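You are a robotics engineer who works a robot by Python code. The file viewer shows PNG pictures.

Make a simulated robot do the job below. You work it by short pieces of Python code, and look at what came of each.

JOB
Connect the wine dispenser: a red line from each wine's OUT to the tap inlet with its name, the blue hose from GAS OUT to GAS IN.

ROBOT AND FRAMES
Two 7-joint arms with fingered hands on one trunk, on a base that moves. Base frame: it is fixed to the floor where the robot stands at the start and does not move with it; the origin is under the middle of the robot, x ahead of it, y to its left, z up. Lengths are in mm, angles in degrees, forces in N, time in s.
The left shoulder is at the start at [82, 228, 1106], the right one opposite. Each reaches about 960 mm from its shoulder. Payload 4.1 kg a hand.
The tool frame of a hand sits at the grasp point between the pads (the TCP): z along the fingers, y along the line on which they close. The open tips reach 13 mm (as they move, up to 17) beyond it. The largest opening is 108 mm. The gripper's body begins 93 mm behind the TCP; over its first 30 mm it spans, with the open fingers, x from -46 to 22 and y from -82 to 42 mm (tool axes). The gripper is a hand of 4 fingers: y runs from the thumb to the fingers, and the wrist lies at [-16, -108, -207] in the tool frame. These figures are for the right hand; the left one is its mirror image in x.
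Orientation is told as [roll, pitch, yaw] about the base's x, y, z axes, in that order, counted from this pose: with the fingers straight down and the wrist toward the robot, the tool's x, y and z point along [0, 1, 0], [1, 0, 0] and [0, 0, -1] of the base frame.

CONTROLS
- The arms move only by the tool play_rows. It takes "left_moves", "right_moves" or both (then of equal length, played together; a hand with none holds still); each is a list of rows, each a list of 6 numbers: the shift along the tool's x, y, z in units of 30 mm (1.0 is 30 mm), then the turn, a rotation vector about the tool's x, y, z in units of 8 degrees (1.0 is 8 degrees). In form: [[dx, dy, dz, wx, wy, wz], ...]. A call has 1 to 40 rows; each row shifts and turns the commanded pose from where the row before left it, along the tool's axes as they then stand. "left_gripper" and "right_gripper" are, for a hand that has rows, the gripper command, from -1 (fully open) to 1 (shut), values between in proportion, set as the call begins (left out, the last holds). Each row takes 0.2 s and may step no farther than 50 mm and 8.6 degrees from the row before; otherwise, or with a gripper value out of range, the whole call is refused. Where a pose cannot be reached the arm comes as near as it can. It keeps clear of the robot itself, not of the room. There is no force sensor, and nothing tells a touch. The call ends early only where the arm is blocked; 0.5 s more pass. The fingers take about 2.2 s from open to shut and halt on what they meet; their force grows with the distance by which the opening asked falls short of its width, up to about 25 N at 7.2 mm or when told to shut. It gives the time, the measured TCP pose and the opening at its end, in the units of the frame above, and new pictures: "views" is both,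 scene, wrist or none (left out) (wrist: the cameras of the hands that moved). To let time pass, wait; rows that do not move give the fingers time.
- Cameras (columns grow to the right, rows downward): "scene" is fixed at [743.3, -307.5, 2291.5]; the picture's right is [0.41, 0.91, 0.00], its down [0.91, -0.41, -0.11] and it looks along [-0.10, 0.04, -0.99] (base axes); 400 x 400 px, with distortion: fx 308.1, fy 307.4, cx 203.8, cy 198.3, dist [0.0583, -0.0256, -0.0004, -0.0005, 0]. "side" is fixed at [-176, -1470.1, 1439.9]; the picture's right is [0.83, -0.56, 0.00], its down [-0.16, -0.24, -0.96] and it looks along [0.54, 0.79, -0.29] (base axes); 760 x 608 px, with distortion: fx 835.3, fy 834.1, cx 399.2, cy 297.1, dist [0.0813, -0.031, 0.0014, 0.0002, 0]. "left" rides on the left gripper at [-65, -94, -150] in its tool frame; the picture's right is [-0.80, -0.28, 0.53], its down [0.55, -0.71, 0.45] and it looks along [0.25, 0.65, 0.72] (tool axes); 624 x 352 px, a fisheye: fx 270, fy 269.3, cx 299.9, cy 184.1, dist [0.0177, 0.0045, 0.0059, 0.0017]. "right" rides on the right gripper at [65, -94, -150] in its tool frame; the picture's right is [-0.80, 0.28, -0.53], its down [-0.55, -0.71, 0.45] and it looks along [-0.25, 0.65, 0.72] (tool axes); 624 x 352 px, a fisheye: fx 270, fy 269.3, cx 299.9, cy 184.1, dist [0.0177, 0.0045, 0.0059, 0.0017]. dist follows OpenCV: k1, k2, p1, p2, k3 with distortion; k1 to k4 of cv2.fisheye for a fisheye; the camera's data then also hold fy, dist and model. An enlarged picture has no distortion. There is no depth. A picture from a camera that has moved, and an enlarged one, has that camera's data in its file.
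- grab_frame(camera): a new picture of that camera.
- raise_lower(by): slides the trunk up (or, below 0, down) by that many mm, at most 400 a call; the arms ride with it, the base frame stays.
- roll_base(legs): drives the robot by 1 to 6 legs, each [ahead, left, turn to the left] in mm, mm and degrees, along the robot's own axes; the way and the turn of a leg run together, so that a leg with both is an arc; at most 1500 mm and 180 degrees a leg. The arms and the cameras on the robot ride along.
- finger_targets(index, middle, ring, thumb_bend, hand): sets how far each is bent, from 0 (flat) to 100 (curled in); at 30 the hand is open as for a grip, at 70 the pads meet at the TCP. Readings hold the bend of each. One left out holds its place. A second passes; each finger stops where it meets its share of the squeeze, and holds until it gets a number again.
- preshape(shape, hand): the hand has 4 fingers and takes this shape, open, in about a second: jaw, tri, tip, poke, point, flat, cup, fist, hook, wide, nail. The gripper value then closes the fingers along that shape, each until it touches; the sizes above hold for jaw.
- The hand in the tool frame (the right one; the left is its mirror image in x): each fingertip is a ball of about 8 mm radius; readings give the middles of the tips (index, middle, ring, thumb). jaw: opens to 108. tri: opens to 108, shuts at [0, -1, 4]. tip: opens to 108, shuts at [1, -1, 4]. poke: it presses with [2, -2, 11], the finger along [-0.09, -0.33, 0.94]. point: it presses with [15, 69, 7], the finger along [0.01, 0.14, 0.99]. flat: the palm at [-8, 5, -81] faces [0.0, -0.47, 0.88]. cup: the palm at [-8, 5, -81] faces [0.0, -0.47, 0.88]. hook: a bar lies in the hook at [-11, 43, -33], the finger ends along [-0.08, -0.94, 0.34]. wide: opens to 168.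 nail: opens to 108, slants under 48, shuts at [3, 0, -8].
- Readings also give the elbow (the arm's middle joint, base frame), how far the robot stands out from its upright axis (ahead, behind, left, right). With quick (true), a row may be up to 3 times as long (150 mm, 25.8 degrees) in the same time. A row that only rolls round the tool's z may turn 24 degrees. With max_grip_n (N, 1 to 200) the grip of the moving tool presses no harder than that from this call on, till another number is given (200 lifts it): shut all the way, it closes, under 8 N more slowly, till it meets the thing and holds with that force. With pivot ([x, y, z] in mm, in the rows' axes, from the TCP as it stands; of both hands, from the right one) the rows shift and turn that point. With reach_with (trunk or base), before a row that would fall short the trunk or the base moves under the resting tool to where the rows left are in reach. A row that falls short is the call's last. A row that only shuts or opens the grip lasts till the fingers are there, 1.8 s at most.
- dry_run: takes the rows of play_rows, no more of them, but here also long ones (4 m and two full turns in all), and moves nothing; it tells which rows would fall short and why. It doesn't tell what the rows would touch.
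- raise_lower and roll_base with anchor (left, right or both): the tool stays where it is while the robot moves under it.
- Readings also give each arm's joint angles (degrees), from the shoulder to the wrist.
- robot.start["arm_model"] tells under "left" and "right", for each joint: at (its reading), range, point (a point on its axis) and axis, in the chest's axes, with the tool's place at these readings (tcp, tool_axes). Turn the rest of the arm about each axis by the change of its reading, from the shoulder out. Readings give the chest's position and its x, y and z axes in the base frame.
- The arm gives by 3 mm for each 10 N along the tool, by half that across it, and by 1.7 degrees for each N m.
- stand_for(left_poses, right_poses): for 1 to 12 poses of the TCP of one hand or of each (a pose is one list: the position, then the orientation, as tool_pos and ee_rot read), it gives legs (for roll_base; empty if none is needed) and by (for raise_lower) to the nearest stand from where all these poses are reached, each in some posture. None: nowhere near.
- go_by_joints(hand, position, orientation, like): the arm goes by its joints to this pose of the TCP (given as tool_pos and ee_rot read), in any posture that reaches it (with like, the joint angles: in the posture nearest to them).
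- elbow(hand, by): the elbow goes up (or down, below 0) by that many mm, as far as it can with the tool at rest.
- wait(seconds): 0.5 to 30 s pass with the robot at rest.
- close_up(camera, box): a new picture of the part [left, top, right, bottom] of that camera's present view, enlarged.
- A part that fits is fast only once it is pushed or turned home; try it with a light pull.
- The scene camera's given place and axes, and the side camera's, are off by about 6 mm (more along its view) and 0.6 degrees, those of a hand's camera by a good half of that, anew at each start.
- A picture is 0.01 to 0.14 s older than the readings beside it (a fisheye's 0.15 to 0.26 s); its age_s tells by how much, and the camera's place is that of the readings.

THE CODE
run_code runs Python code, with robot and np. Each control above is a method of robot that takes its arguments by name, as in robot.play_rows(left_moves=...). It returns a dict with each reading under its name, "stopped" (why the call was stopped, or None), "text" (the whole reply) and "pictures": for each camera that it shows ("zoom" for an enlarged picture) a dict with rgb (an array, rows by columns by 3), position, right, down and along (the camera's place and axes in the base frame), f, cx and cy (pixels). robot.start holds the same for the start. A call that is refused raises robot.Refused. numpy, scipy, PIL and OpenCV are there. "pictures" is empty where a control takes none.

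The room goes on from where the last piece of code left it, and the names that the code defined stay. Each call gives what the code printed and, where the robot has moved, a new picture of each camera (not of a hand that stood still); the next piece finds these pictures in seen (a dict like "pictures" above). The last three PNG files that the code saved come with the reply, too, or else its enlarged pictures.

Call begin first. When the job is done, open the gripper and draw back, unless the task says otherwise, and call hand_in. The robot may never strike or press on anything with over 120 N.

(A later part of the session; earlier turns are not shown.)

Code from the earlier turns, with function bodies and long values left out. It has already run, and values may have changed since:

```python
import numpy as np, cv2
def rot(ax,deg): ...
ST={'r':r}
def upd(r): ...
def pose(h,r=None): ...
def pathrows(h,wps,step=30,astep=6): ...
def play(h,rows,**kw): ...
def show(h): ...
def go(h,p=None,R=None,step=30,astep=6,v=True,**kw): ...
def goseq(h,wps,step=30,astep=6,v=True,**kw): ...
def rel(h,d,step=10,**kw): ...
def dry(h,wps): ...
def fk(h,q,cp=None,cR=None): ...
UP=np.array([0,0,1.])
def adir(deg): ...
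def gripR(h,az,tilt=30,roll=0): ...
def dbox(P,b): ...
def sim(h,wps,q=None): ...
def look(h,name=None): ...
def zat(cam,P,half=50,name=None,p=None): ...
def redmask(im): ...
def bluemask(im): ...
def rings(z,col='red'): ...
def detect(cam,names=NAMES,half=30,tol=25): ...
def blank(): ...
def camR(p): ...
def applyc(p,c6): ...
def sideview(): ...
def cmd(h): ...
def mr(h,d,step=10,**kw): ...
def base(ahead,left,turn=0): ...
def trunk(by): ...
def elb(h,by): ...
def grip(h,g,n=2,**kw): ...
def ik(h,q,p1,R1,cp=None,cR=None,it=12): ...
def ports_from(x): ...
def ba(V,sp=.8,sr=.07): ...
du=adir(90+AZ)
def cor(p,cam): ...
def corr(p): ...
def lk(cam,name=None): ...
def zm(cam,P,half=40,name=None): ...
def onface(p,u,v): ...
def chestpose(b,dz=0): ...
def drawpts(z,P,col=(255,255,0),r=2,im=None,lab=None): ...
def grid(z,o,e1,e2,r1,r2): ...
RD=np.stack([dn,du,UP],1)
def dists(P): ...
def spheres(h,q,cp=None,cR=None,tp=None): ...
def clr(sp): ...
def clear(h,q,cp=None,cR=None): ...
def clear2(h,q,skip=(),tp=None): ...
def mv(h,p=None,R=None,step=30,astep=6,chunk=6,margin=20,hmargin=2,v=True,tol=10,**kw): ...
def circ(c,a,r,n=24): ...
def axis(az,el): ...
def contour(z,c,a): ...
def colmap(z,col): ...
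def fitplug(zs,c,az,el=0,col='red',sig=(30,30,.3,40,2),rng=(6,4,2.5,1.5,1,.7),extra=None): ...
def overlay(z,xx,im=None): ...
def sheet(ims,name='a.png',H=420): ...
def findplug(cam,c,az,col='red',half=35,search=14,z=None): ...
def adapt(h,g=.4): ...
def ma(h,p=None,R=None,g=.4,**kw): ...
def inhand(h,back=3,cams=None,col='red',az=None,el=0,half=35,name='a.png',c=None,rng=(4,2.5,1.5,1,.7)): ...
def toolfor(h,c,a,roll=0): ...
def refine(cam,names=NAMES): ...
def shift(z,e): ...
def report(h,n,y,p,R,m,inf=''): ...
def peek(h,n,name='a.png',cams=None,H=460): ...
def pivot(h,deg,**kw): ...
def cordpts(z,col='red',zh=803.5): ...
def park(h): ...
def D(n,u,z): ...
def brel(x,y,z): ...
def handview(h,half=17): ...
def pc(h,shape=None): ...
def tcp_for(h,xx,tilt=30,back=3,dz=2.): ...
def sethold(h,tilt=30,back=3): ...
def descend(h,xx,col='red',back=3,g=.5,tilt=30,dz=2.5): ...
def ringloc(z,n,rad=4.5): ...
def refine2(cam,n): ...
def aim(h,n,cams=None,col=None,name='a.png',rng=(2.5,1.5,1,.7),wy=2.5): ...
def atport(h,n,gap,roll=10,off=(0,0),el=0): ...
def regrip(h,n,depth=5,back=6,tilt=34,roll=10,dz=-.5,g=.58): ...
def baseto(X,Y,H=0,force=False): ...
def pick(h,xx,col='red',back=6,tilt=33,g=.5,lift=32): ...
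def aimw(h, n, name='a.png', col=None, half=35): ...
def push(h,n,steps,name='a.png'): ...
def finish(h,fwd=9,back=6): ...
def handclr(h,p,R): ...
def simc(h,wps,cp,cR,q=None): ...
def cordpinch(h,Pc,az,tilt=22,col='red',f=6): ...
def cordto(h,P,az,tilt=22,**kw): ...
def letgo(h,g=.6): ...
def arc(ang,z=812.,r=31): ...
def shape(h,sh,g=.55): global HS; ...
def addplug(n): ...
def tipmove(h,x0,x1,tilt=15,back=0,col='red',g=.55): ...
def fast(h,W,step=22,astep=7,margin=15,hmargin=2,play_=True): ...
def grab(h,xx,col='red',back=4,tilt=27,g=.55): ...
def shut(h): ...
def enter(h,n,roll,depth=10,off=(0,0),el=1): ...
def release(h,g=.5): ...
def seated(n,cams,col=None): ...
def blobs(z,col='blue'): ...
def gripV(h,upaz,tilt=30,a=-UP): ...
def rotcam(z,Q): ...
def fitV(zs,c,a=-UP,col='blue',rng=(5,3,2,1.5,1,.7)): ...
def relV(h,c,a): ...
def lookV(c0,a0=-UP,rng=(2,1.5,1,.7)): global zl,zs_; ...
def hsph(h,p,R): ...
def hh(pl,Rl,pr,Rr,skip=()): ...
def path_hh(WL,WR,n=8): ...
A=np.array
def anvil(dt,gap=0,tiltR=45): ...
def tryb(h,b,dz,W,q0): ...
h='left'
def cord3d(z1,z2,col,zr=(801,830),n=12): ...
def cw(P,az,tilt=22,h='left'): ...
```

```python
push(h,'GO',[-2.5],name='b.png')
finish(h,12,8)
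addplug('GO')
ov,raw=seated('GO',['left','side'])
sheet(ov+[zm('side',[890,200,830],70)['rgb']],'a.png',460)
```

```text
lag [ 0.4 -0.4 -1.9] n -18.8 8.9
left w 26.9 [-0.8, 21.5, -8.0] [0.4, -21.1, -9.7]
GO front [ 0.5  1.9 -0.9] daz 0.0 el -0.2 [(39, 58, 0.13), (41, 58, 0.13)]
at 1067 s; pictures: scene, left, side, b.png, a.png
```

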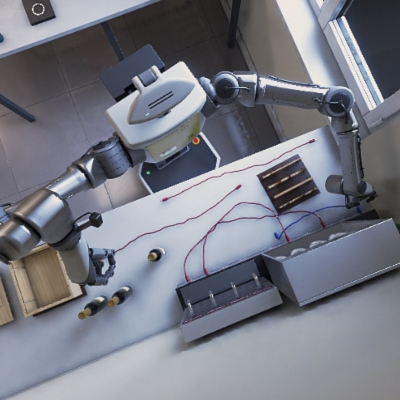

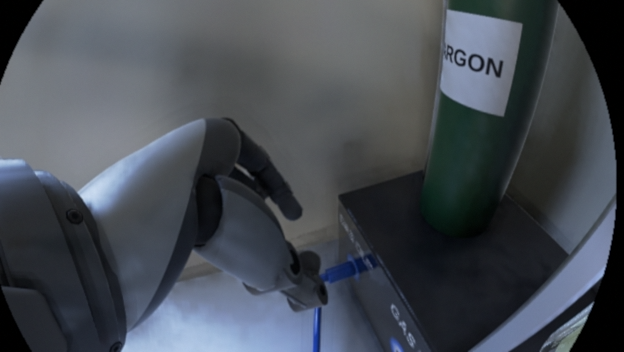

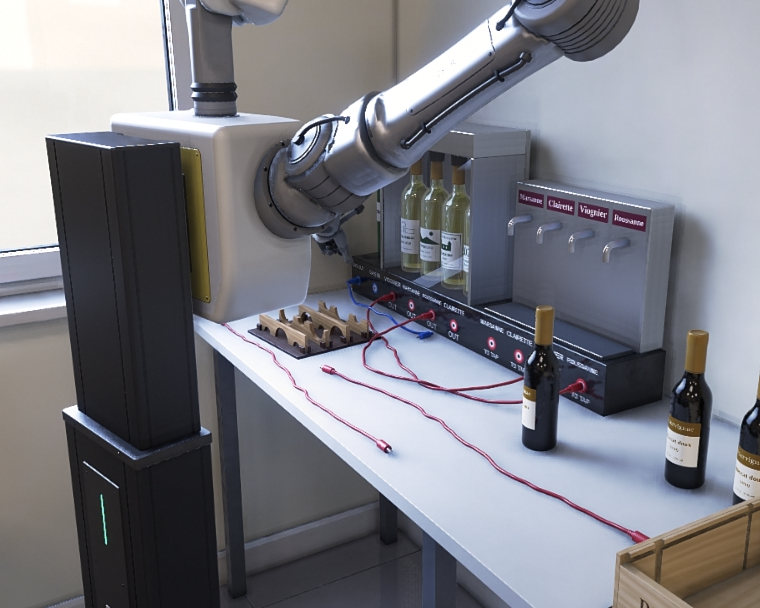

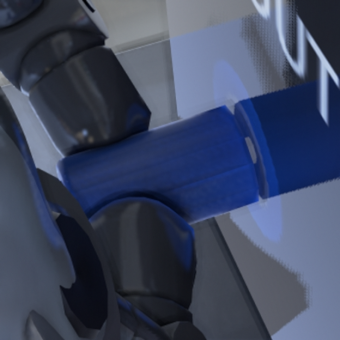

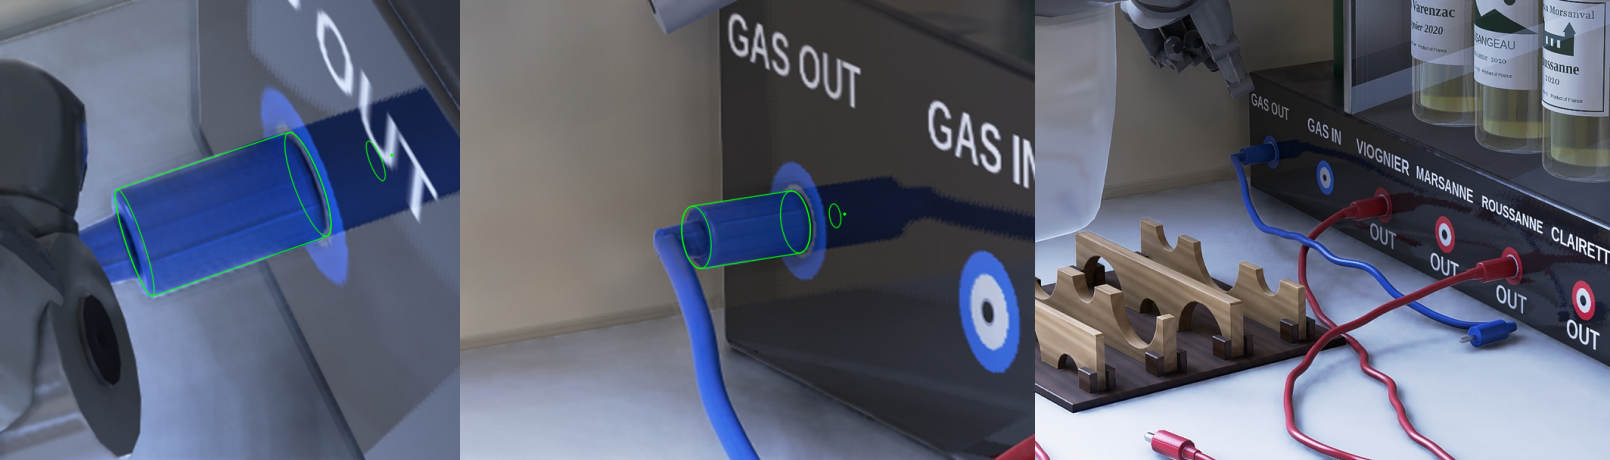

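```python
ma(h,*cw([860,330,950],-15,28),step=15,astep=5,v=False,margin=10)
ma(h,*cw([835,200,960],-60,20),step=15,astep=5,v=True,margin=10)
z=zm(h,[880,80,810],110);z2=zm('side',[880,110,815],65)
Q=cord3d(z,z2,'blue',n=30,zr=(799,845));print(Q[np.argsort(Q[:,1])].round(0).tolist())
Qr=cord3d(z,z2,'red',n=50,zr=(799,845));Qr=Qr[(Qr[:,0]<925)];print(Qr[np.argsort(Qr[:,1])].round(0).tolist())
sheet([z['rgb'],z2['rgb']],'a.png',620)
```

```text
left [837.7, 199.5, 948.1] [-20.0, 0.0, 29.6] w 26.9 q [80.3, 81.5, -102.1, 96.4, -115.6, 26.0, -99.5] elb [442.9, 324.0, 1329.5]
   err [ 2.   0.2 -3.4] [(65, 'cab', 'fing'), (73, 'wall', 'elbow'), (88, 'gas', 'fing')]
[[895.0, -4.0, 808.0], [911.0, -1.0, 807.0], [905.0, 11.0, 802.0], [889.0, 38.0, 805.0], [884.0, 52.0, 807.0], [883.0, 58.0, 809.0], [882.0, 59.0, 809.0], [881.0, 64.0, 809.0], [881.0, 64.0, 810.0], [880.0, 70.0, 809.0], [877.0, 78.0, 816.0], [876.0, 80.0, 816.0], [876.0, 83.0, 816.0], [875.0, 90.0, 818.0], [875.0, 92.0, 819.0], [875.0, 106.0, 824.0], [875.0, 108.0, 824.0], [875.0, 111.0, 825.0], [873.0, 114.0, 826.0], [873.0, 117.0, 826.0], [872.0, 119.0, 827.0], [873.0, 123.0, 827.0], [872.0, 125.0, 827.0], [869.0, 132.0, 826.0], [868.0, 139.0, 825.0], [867.0, 145.0, 825.0], [868.0, 145.0, 825.0], [866.0, 151.0, 826.0], [867.0, 172.0, 829.0], [866.0, 179.0, 830.0], [866.0, 184.0, 830.0], [867.0, 197.0, 829.0]]
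[[779.0, -53.0, 806.0], [782.0, -46.0, 809.0], [784.0, -41.0, 812.0], [786.0, -37.0, 813.0], [787.0, -34.0, 814.0], [788.0, -29.0, 815.0], [789.0, -21.0, 816.0], [789.0, -9.0, 814.0], [791.0, -1.0, 811.0], [753.0, 12.0, 814.0], [758.0, 16.0, 816.0], [803.0, 18.0, 809.0], [901.0, 30.0, 838.0], [786.0, 30.0, 819.0], [787.0, 31.0, 819.0], [895.0, 31.0, 837.0], [890.0, 31.0, 837.0], [884.0, 33.0, 836.0], [809.0, 33.0, 807.0], [822.0, 33.0, 823.0], [823.0, 34.0, 823.0], [839.0, 35.0, 826.0], [812.0, 43.0, 806.0], [812.0, 46.0, 806.0], [813.0, 55.0, 805.0], [816.0, 68.0, 802.0], [820.0, 86.0, 803.0], [821.0, 98.0, 805.0], [823.0, 108.0, 813.0], [828.0, 124.0, 820.0], [831.0, 132.0, 819.0], [836.0, 143.0, 816.0], [843.0, 157.0, 813.0], [851.0, 169.0, 813.0], [854.0, 173.0, 815.0], [858.0, 180.0, 819.0], [861.0, 184.0, 820.0], [897.0, 206.0, 834.0], [904.0, 207.0, 836.0]]
at 1074 s; pictures: scene, left, side, a.png
```

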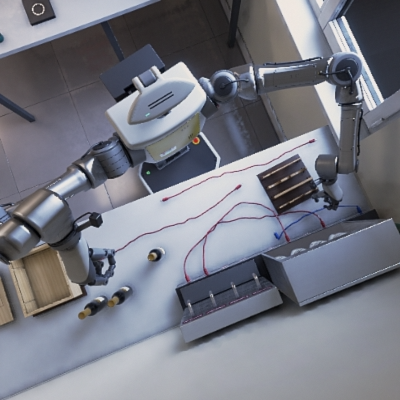

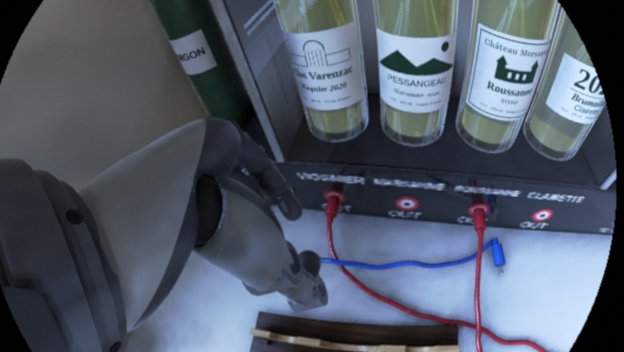

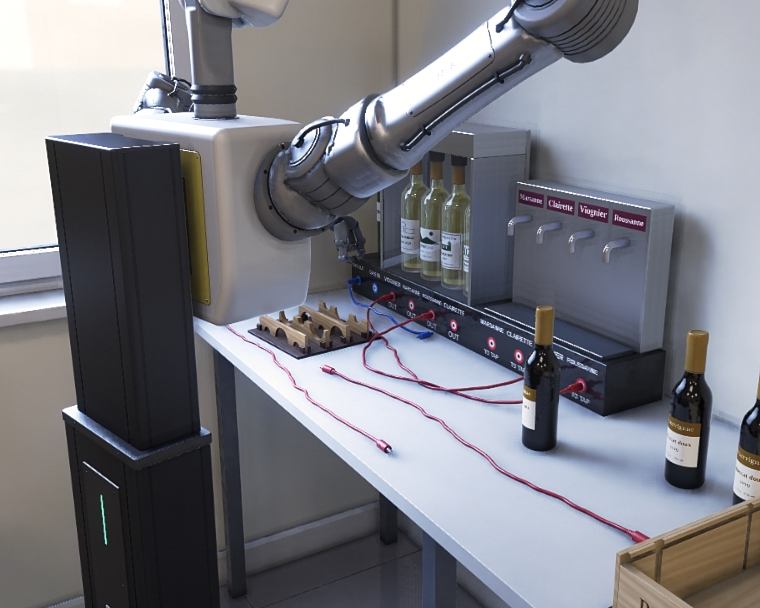

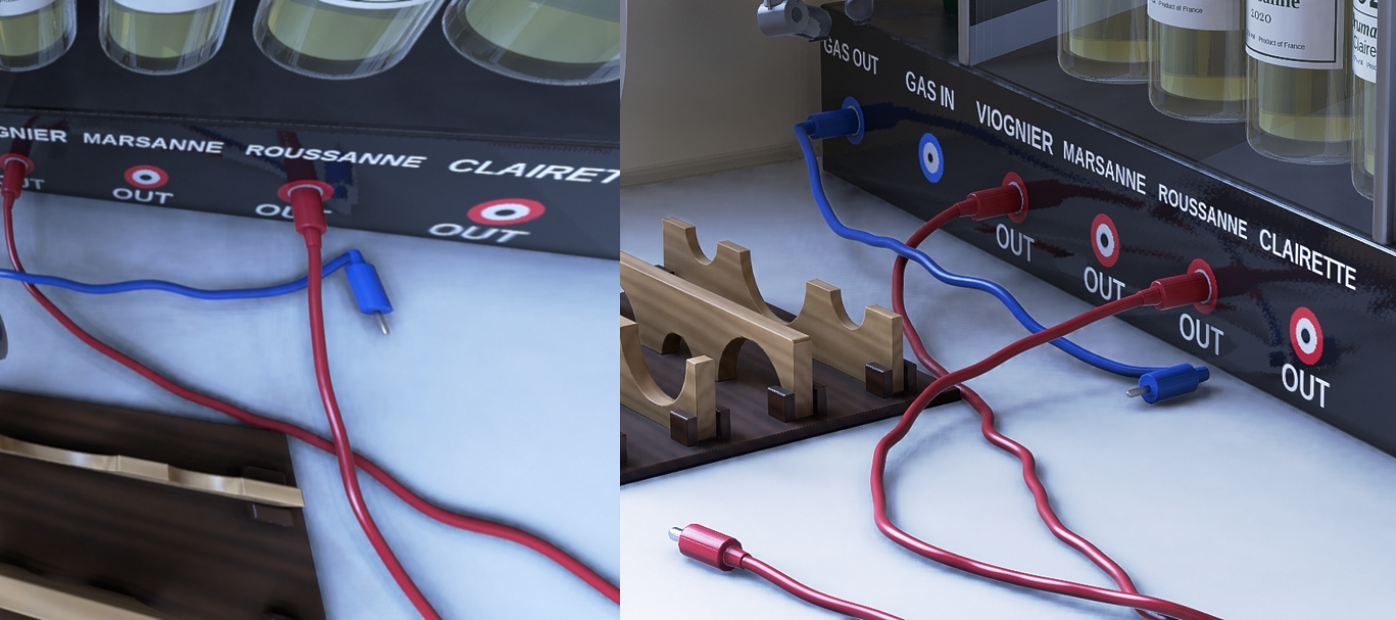

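```python
def cwr(P,az,tilt,roll,h='left'):
    R=gripR(h,az,tilt,roll);return A(P,float)-R@pc(h,'nail'),R
Pc=A([877.,78,819.5])
sim(h,[cwr(Pc+UP*40,-80,12,-12),cwr(Pc,-80,12,-12),cwr([862,140,830],-75,12,-10),cwr([850,178,845],-65,12,-6),cw([830,205,905],-55,14),cw([800,275,918],-42,15),cw([795,338,900],-35,15),cw([802,342,866],-35,15),cw([772,338,812],-35,15)])
grip(h,.62,n=3,max_grip_n=200)
ma(h,*cwr(Pc+UP*70+A([-8,0,0]),-80,12,-12),step=12,astep=4,v=False,margin=10)
ma(h,*cwr(Pc+UP*22,-80,12,-12),step=6,margin=10)
z=zm(h,Pc,55);z2=zm('side',Pc,28);Q=cord3d(z,z2,'blue',n=14,zr=(799,845));print(Q[np.argsort(Q[:,1])].round(0).tolist())
sheet([drawpts(z,[Pc-UP*4],(255,255,0),3),drawpts(z2,[Pc-UP*4],(255,255,0),3)],'a.png',480)
```

```text
[879.   78.6 851.2] q [  67.   63.  -90.   98. -156.   34.  -84.] err 0.000 end [(11, 'plinth', 'fing'), (13, 'cab', 'fing'), (51, 'slats', 'fing')] worst (11, 'plinth', 'fing')
[879.   78.6 811.2] q [  60.   60.  -85.   94. -160.   33.  -85.] err 0.000 end [(11, 'plinth', 'fing'), (13, 'cab', 'fing'), (31, 'slats', 'palm')] worst (11, 'plinth', 'fing')
[863.7 140.7 821.6] q [  61.   66.  -88.   93. -155.   30.  -86.] err 0.000 end [(23, 'slats', 'fing'), (29, 'plinth', 'fing'), (30, 'pVO', 'ring')] worst (23, 'slats', 'fing')
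[851.  178.7 836.5] q [  64.   69.  -90.   93. -146.   34.  -85.] err 0.000 end [(28, 'slats', 'fing'), (30, 'pVO', 'fing'), (44, 'plinth', 'fing')] worst (28, 'slats', 'fing')
[830.3 205.1 896.5] q [  71.   77.  -93.   96. -129.   38.  -89.] err 0.000 end [(70, 'cab', 'fing'), (73, 'slats', 'ring'), (77, 'plinth', 'fing')] worst (70, 'cab', 'fing')
[800.4 275.1 909.5] q [  69.   83.  -92.   97. -129.   41.  -82.] err 0.000 end [(62, 'wall', 'elbow'), (85, 'slats', 'ring'), (119, 'cab', 'fing')] worst (62, 'wall', 'elbow')
[795.3 338.1 891.5] q [  66.   83.  -93.   89. -127.   38.  -82.] err 0.000 end [(44, 'wall', 'elbow'), (87, 'slats', 'fing'), (101, 'sill', 'ring')] worst (44, 'wall', 'elbow')
[802.3 342.1 857.5] q [  64.   80.  -93.   84. -129.   35.  -80.] err 0.000 end [(45, 'wall', 'elbow'), (60, 'slats', 'fing'), (75, 'table', 'ring')] worst (45, 'wall', 'elbow')
[772.3 338.1 803.5] q [  58.   78.  -92.   86. -140.   34.  -70.] err 0.000 end [(21, 'table', 'ring'), (27, 'slats', 'fing'), (38, 'rbase', 'fing')] worst (21, 'table', 'ring')
left w 20.7 [-2.6, 18.8, -7.1] [0.0, -19.4, -8.9]
left [877.8, 79.5, 830.2] [-12.0, -11.9, 9.9] w 20.8 q [65.7, 62.8, -90.4, 98.2, -159.6, 33.7, -81.5] elb [524.6, 281.6, 1218.6]
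   err [-1.2  0.9 -3. ] [(15, 'plinth', 'fing'), (17, 'cab', 'fing'), (35, 'slats', 'fing')]
[[887.0, 44.0, 806.0], [886.0, 46.0, 806.0], [886.0, 48.0, 806.0], [885.0, 49.0, 807.0], [885.0, 52.0, 807.0], [884.0, 54.0, 808.0], [884.0, 56.0, 808.0], [883.0, 58.0, 808.0], [882.0, 61.0, 809.0], [882.0, 63.0, 809.0], [882.0, 65.0, 809.0], [882.0, 67.0, 809.0], [882.0, 69.0, 808.0], [882.0, 71.0, 808.0], [882.0, 73.0, 808.0]]
at 1085 s; pictures: scene, left, side, a.png
```

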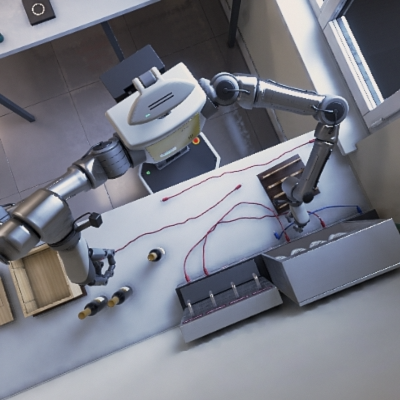

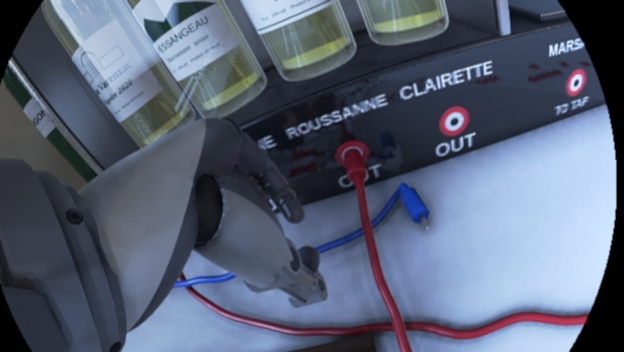

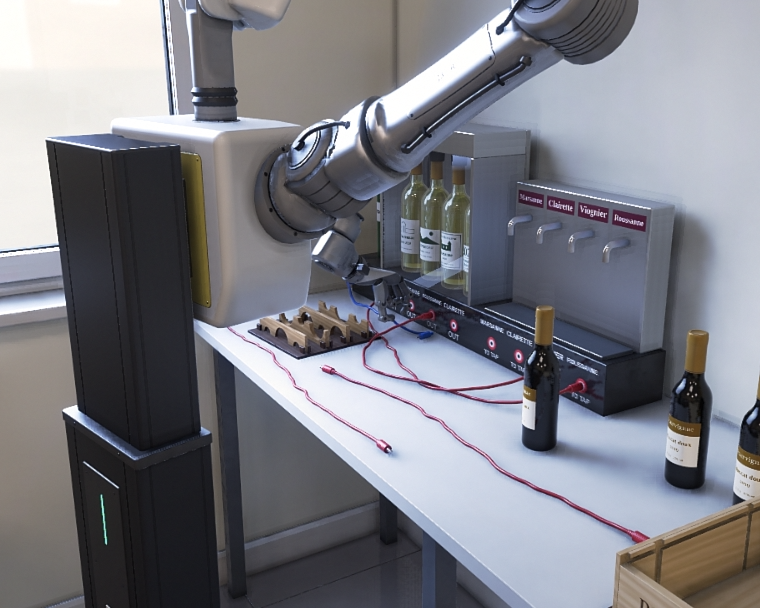

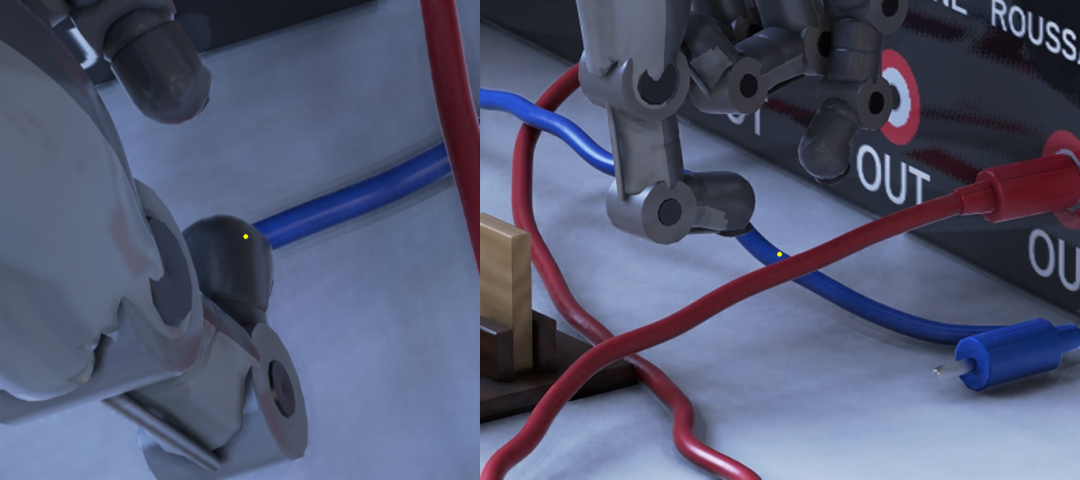

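```python
adapt(h,.6)
Pc=A([878.5,78,818])
mv(h,*cwr(Pc,-78,12,-8),step=3,margin=10,hmargin=0)
grip(h,1,n=8,max_grip_n=8);im=zm(h,Pc,50)['rgb']
fast(h,[cwr([874,100,824],-78,12,-8),cwr([864,142,832],-75,12,-8),cwr([852,178,846],-66,12,-6)],step=6,margin=10,hmargin=0);adapt(h)
sheet([im,zm(h,[870,110,820],90)['rgb'],zm('side',[860,200,830],70)['rgb']],'a.png',480)
```

```text
left [879.7, 78.4, 810.6] [-12.2, -8.3, 12.2] w 20.8 q [66.6, 60.1, -92.9, 93.7, -154.2, 32.7, -82.8] elb [537.7, 271.7, 1211.7]
   err [-0.2 -0.1  1. ] [(11, 'plinth', 'fing'), (13, 'cab', 'fing'), (32, 'table', 'ring')]
left w 0.0 [-3.8, 8.2, -5.9] [-2.3, -7.9, -8.0]
at 1098 s; pictures: scene, left, side, a.png
```

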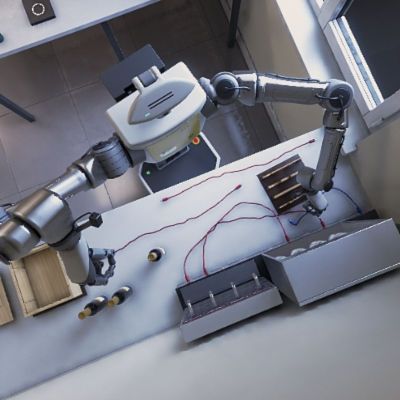

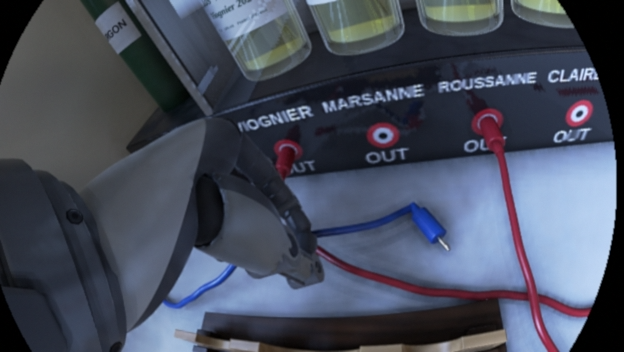

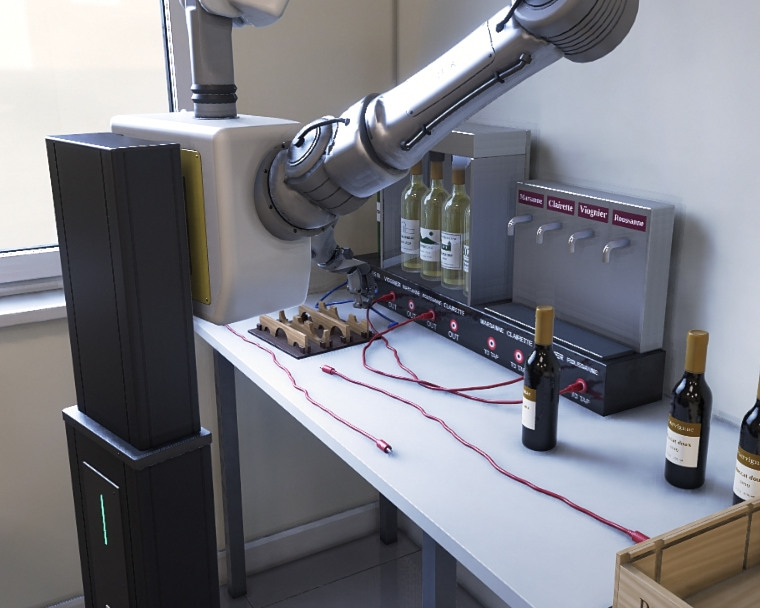

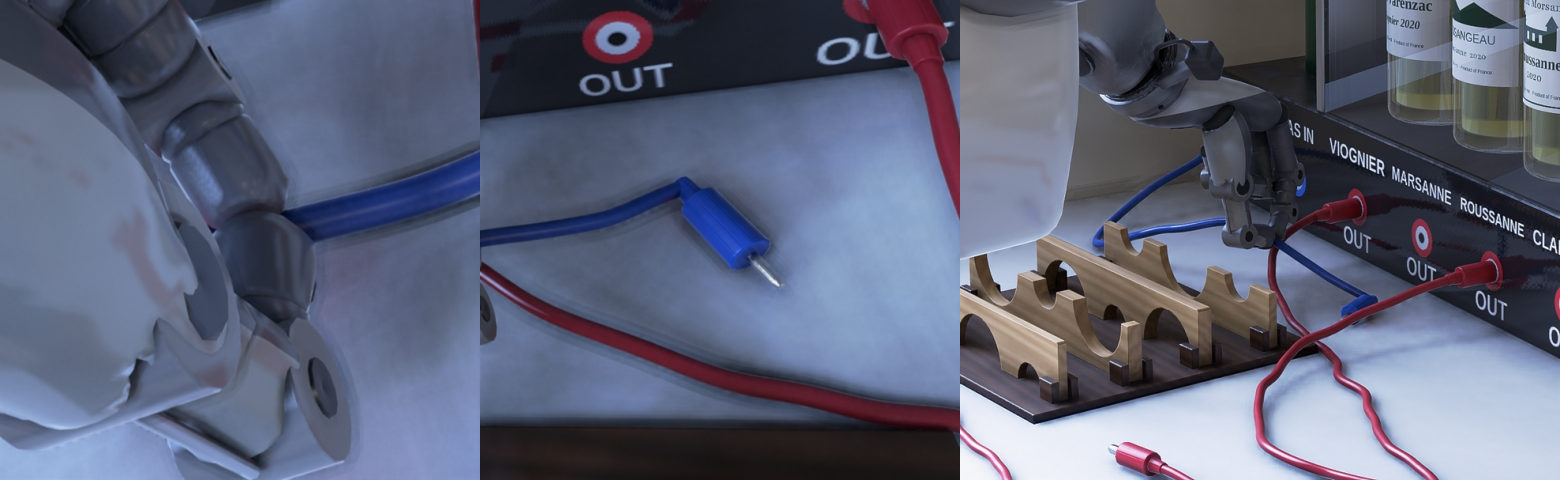

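```python
for W_ in [cw([842,190,915],-60,14),cw([825,230,935],-52,14),cw([803,285,935],-42,15),cw([795,338,915],-35,15)]:
    ma(h,*W_,step=10,astep=4,v=False,margin=10)
show(h)
sheet([zm(h,[850,300,850],100)['rgb'],zm('side',[840,330,850],70)['rgb'],zm('scene',[820,350,820],35)['rgb']],'a.png',500)
```

```text
left [795.2, 338.2, 907.6] [-14.9, 0.1, 55.0] w 0.0 q [73.7, 84.6, -100.7, 90.4, -125.2, 36.4, -80.4] elb [417.0, 333.4, 1313.4]
at 1110 s; pictures: scene, left, side, a.png
```

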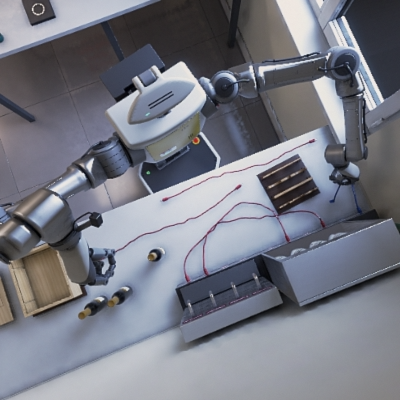

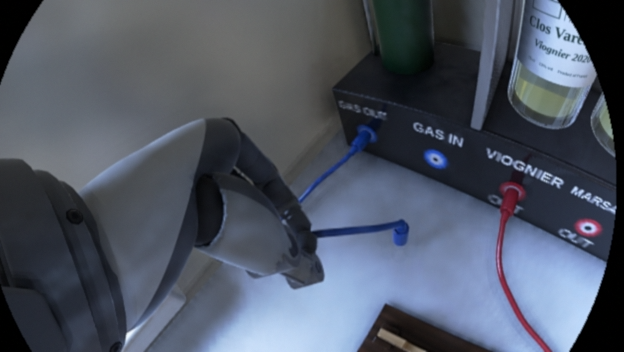

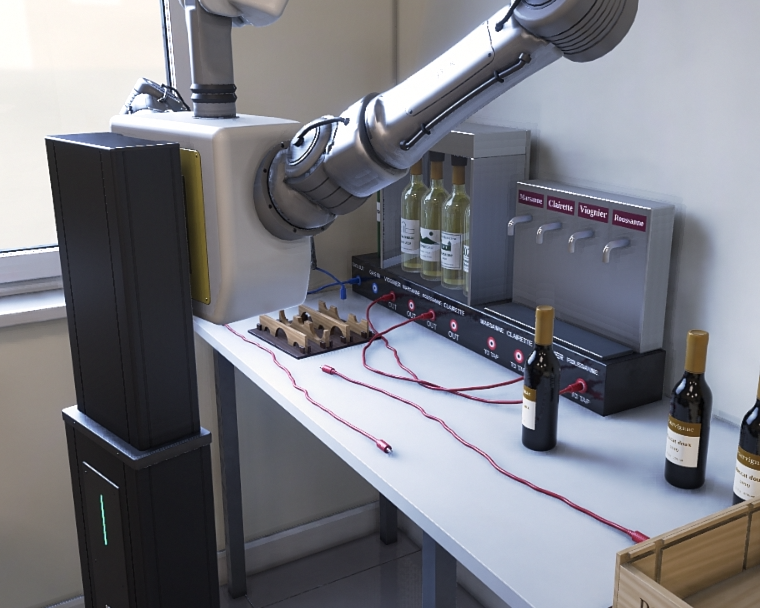

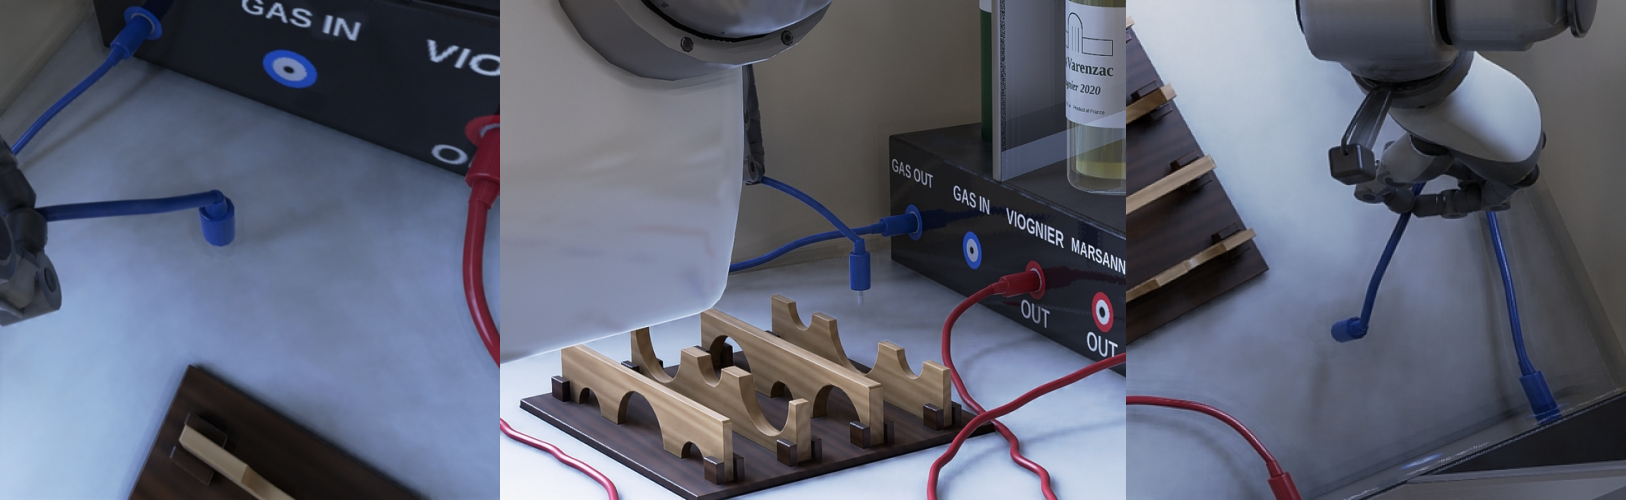

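```python
fast(h,[cw([818,338,915],-35,15),cw([816,338,896],-35,15),cw([795,339,876],-35,15),cw([778,339,845],-35,15),cw([768,338,811.5],-35,15)],step=5,margin=10,hmargin=0);show(h)
im=zm(h,[840,300,807],90)['rgb']
grip(h,.62,n=5,max_grip_n=200)
sheet([im,zm(h,[840,300,807],90)['rgb'],zm('scene',[800,350,820],35)['rgb']],'a.png',500)
```

```text
left [769.4, 336.3, 804.8] [-14.9, 0.1, 55.0] w 0.0 q [61.1, 78.0, -97.6, 87.1, -142.1, 33.2, -65.0] elb [436.2, 329.4, 1256.4]
left w 21.4 [-2.0, 18.3, -8.2] [0.5, -19.2, -8.9]
at 1122 s; pictures: scene, left, side, a.png
```

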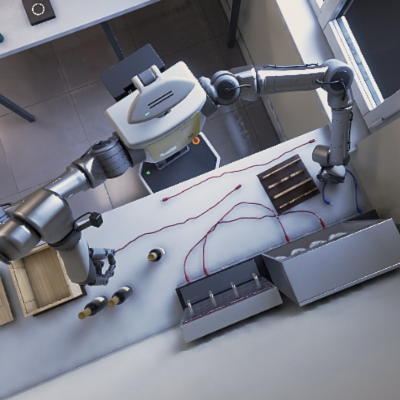

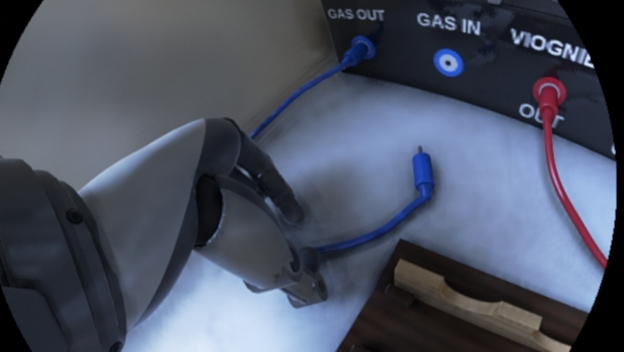

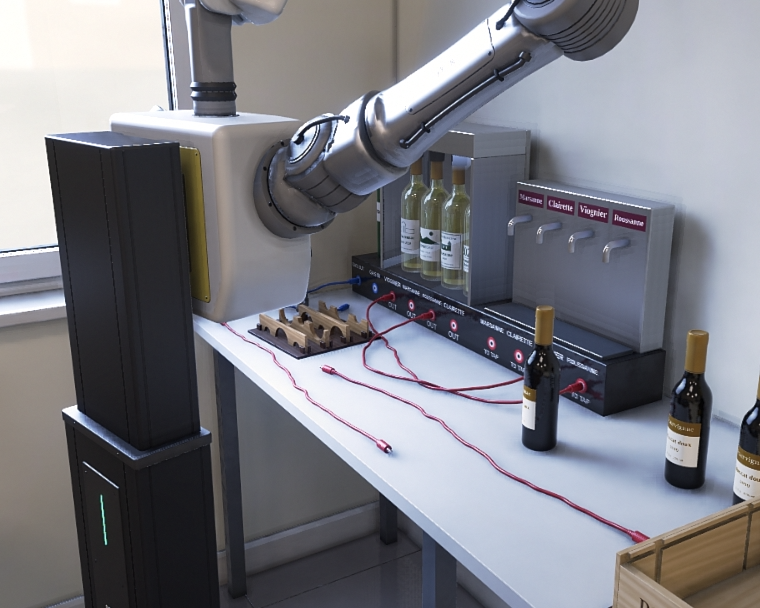

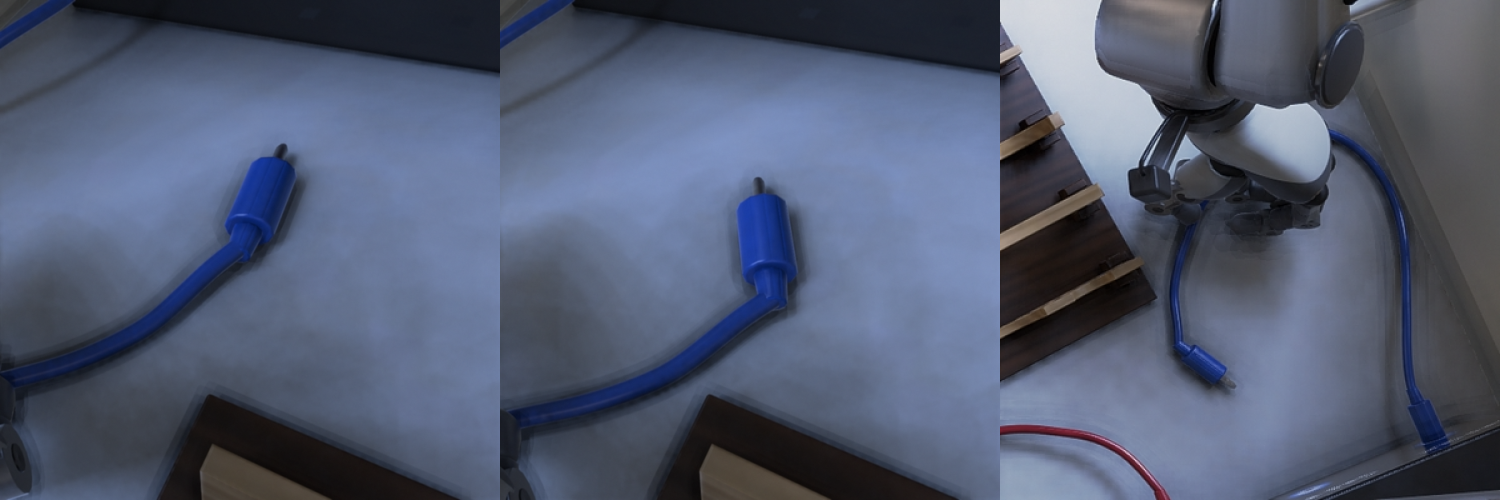

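```python
mr(h,adir(-125)*15,step=2.5,margin=10,hmargin=0)
im=zm(h,[840,300,807],90)['rgb']
mr(h,UP*12+adir(-125)*3,step=2,v=False,margin=10,hmargin=0);mr(h,UP*25,step=5,v=False,margin=10,hmargin=0);adapt(h)
ma(h,*cw([820,290,890],0,26),step=10,astep=4,margin=10)
sheet([im,zm(h,[850,280,807],90)['rgb'],zm('scene',[800,350,820],35)['rgb']],'a.png',500)
```

```text
left [759.5, 327.6, 804.1] [-14.9, 0.1, 55.0] w 21.4 q [60.2, 78.7, -96.5, 90.4, -144.6, 35.4, -62.6] elb [428.0, 329.7, 1257.5]
   err [-0.2  1.8  1.1] [(16, 'slats', 'fing'), (21, 'table', 'ring'), (34, 'rbase', 'fing')]
left [822.1, 288.8, 880.9] [-26.0, -0.1, 90.2] w 21.4 q [65.3, 72.5, -87.1, 95.2, -140.1, 68.7, -33.4] elb [474.5, 311.0, 1255.3]
   err [ 0.3 -1.5 -0.8] [(47, 'slats', 'ring'), (84, 'rbase', 'ring'), (87, 'wall', 'elbow')]
at 1134 s; pictures: scene, left, side, a.png
```

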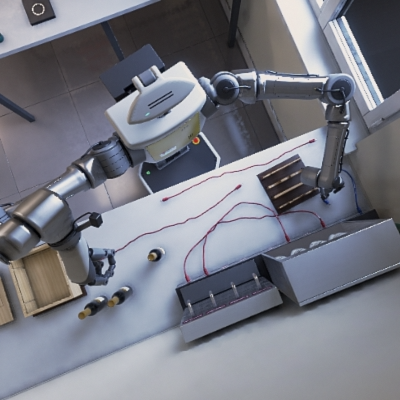

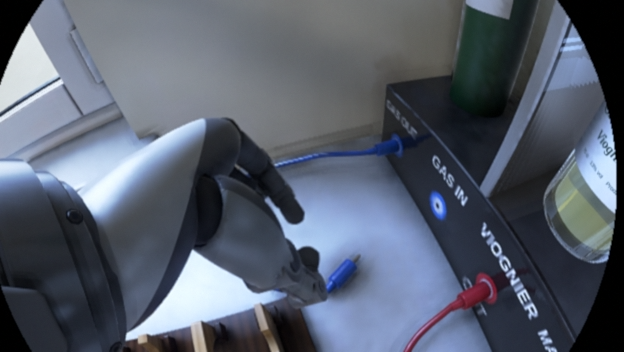

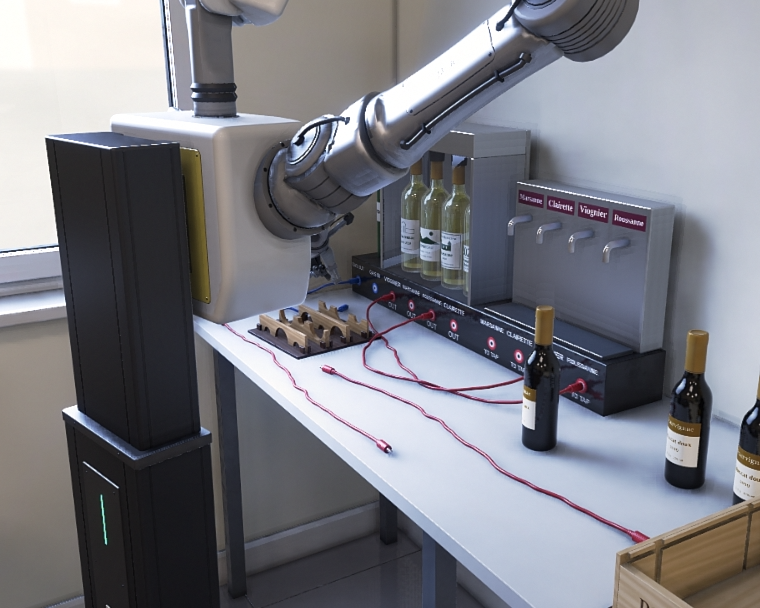

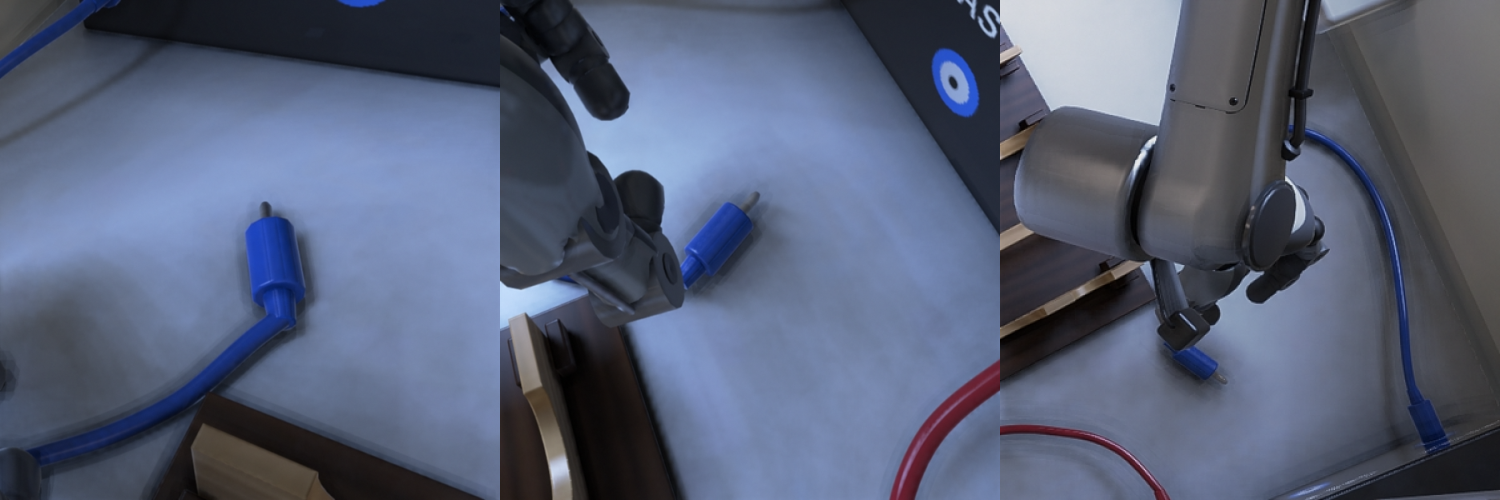

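```python
xx,z=findplug(h,[856,295],28,'blue',half=45,search=14)
for az in (xx[3],xx[3]-10):
    x2=xx.copy();x2[3]=az;p,R=tcp_for(h,x2,28,4,1.2);print(az,handclr(h,p,R));sim(h,[(p+UP*40,R),(p,R)])
sethold(h,28,4);sim(h,[(p,R),atport(h,'GI',-13,0)]);print(handclr(h,*atport(h,'GI',-13,0)),handclr(h,*atport(h,'GI',-13,-8)))
sheet([overlay(z,xx)],'a.png',400)
```

```text
plug [848.7 281.5 807.5  28.6  -0. ] [(54, 58, 0.06)] 1.0
28.6116021094495 [(-5, 'slats', 'fing'), (-1, 'rbase', 'ring'), (9, 'table', 'ring'), (43, 'cab', 'cam')]
[846.9 280.9 840.4] q [  64.   56.  -84.   76. -135.   86.  -17.] err 0.000 end [(8, 'slats', 'ring'), (39, 'rbase', 'ring'), (40, 'cab', 'cam')] worst (8, 'slats', 'ring')
[846.9 280.9 800.4] q [  61.   53.  -84.   71. -137.   83.  -16.] err 0.000 end [(-5, 'slats', 'fing'), (-1, 'rbase', 'ring'), (9, 'table', 'ring')] worst (-5, 'slats', 'fing')
18.6116021094495 [(0, 'slats', 'palm'), (1, 'rbase', 'ring'), (9, 'table', 'ring'), (61, 'cab', 'cam')]
[846.9 281.2 840.4] q [  63.   60.  -85.   81. -138.   80.  -22.] err 0.000 end [(14, 'slats', 'ring'), (39, 'rbase', 'ring'), (49, 'table', 'ring')] worst (14, 'slats', 'ring')
[846.9 281.2 800.4] q [  61.   56.  -85.   77. -140.   77.  -20.] err 0.000 end [(1, 'rbase', 'ring'), (1, 'slats', 'palm'), (9, 'table', 'ring')] worst (1, 'rbase', 'ring')
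[846.9 281.2 800.4] q [  61.   56.  -85.   77. -140.   77.  -20.] err 0.000 end [(1, 'rbase', 'ring'), (1, 'slats', 'palm'), (9, 'table', 'ring')] worst (1, 'rbase', 'ring')
[939.1 299.2 834.4] q [  64.   56.  -85.   65. -139.   56.  -45.] err 0.001 end [(4, 'cab', 'cam'), (15, 'plinth', 'fing'), (30, 'gas', 'fing')] worst (4, 'cab', 'cam')
[(7, 'cab', 'cam'), (18, 'plinth', 'fing'), (32, 'pGO', 'fing'), (33, 'gas', 'fing')] [(7, 'cab', 'cam'), (18, 'plinth', 'fing'), (33, 'gas', 'fing'), (35, 'pVO', 'fing')]
at 1136 s; pictures: a.png
```

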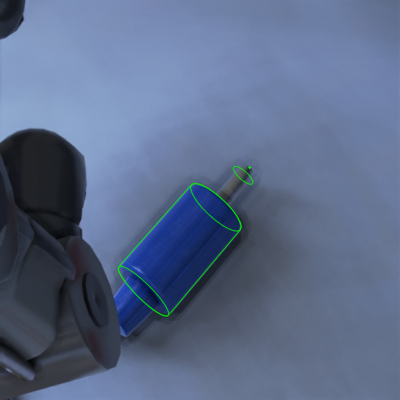

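```python
for tl in (14,18):
    print(tl,handclr(h,*cw(xx[:3]+UP*2.5,15,tl)),handclr(h,*cw([884,286,811],0,tl)))
P=xx[:3]+UP*2.5
grip(h,.5,n=3,max_grip_n=200)
ma(h,*cw(P+UP*35,16,15),step=10,astep=4,v=False,margin=10);ma(h,*cw(P+UP*12,16,15),step=5,v=False,margin=10)
mv(h,*cw(P,16,15),step=3,v=False,margin=10,hmargin=0)
grip(h,1,n=6,max_grip_n=5);im=zm(h,P,45)['rgb']
P2=A([886,284,P[2]+.8])
mv(h,*cw(P2,-4,17),step=4,astep=3,margin=10,hmargin=0);im2=zm(h,P2,45)['rgb']
grip(h,.55,n=5,max_grip_n=200);mr(h,UP*14,step=3,v=False,hmargin=0,margin=10)
ma(h,*cw([865,275,860],0,28),step=8,astep=4,v=False,margin=10)
xx,z=findplug(h,P2,5,'blue',half=50,search=22)
sheet([im,im2,overlay(z,xx)],'a.png',450)
```

```text
14 [(13, 'rbase', 'ring'), (16, 'slats', 'fing'), (19, 'table', 'ring'), (24, 'cab', 'cam')] [(15, 'cab', 'cam'), (20, 'table', 'ring'), (34, 'rbase', 'ring'), (38, 'pVO', 'fing')]
18 [(10, 'rbase', 'ring'), (14, 'slats', 'fing'), (17, 'table', 'ring'), (36, 'cab', 'cam')] [(18, 'table', 'ring'), (27, 'cab', 'cam'), (32, 'rbase', 'ring'), (40, 'pVO', 'fing')]
left w 26.9 [-2.3, 20.4, -7.1] [-0.1, -22.1, -9.1]
left w 9.0 [-2.8, 11.9, -7.1] [-1.1, -14.1, -8.3]
left [885.2, 284.2, 801.7] [-17.0, -0.1, 85.9] w 10.0 q [63.5, 57.1, -87.6, 69.6, -133.9, 61.9, -50.3] elb [541.7, 264.9, 1198.2]
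   err [-1.3 -0.1 -0.6] [(18, 'table', 'ring'), (30, 'cab', 'cam'), (33, 'rbase', 'ring')]
left w 24.2 [-2.6, 19.7, -7.1] [0.3, -21.5, -8.7]
plug [884.  271.5 807.5  -3.6   0. ] [(40, 58, 0.06)] 0.81
at 1155 s; pictures: scene, left, side, a.png
```

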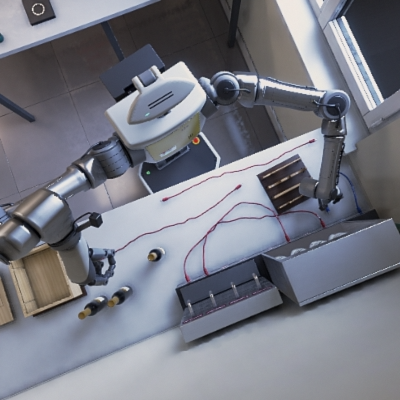

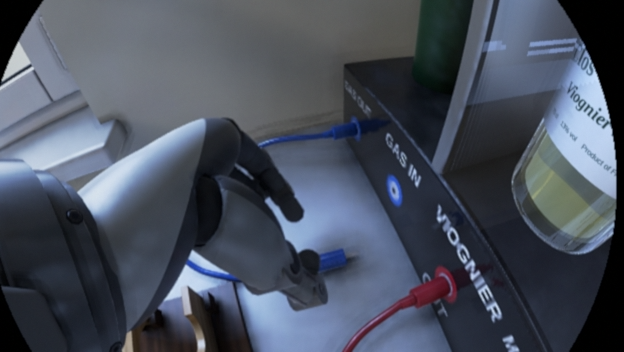

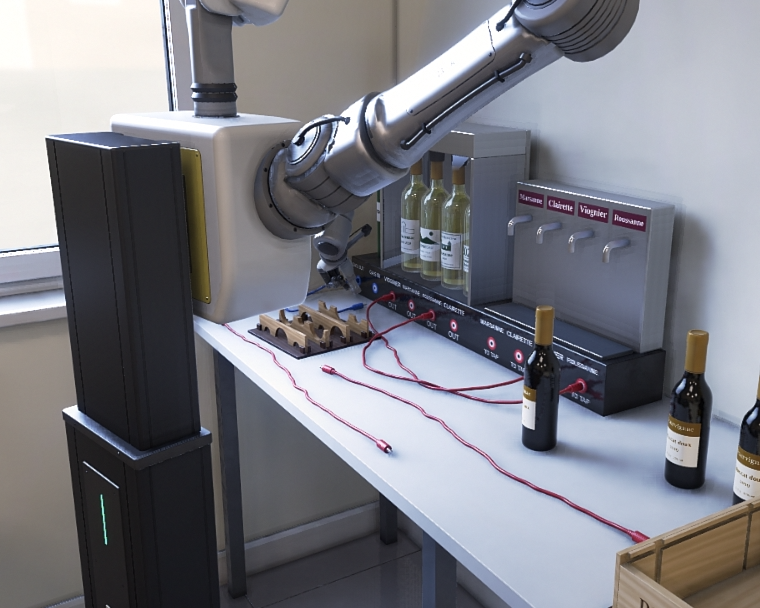

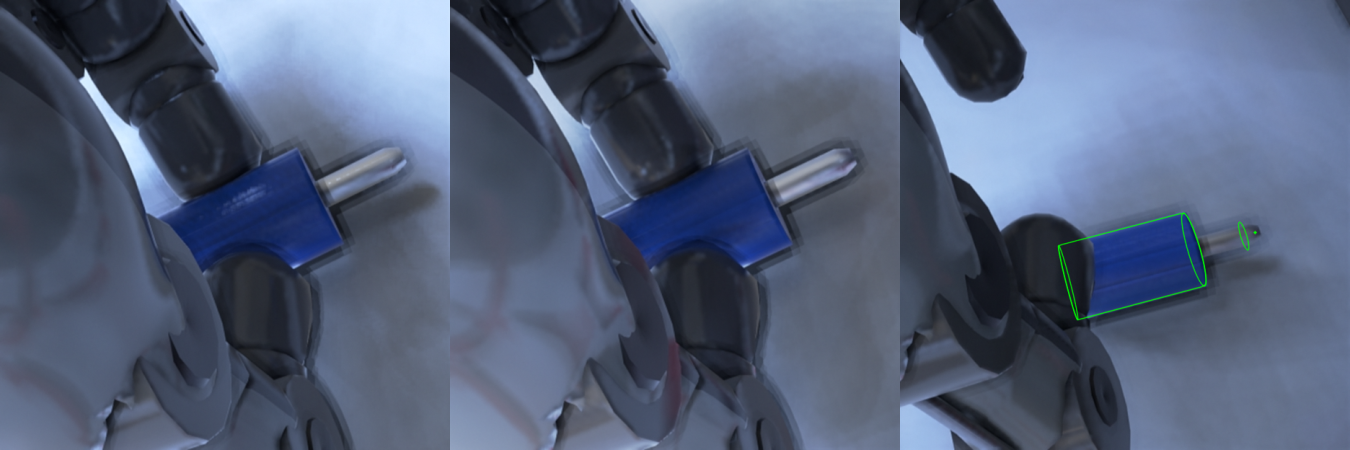

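```python
print(handclr(h,*tcp_for(h,xx,31,4.5,1.2)))
im=grab(h,xx,'blue',back=4.5,tilt=31,g=.55)
print(handclr(h,*atport(h,'GI',-13,0)))
sheet([im,zm(h,xx[:3],35)['rgb'],zm('side',xx[:3],22)['rgb']],'a.png',420)
```

```text
[(6, 'table', 'ring'), (14, 'slats', 'palm'), (20, 'rbase', 'ring'), (48, 'pVO', 'fing')]
left w 24.2 [-2.6, 19.7, -7.1] [0.3, -21.5, -8.7]
refit [883.  269.7 807.5  -2.3   0. ] [(47, 58, 0.13)] shift [-1.4 -1.8  0. ]
left [880.2, 271.6, 802.1] [-31.0, 0.2, 86.0] w 24.6 q [59.4, 60.5, -86.0, 80.8, -149.6, 59.7, -29.8] elb [517.1, 279.0, 1189.0]
   err [-0.8  1.1  1.5] [(8, 'table', 'ring'), (15, 'slats', 'palm'), (19, 'rbase', 'ring')]
[(16, 'cab', 'cam'), (20, 'plinth', 'fing'), (32, 'pGO', 'fing'), (35, 'gas', 'fing')]
at 1163 s; pictures: scene, left, side, a.png
```

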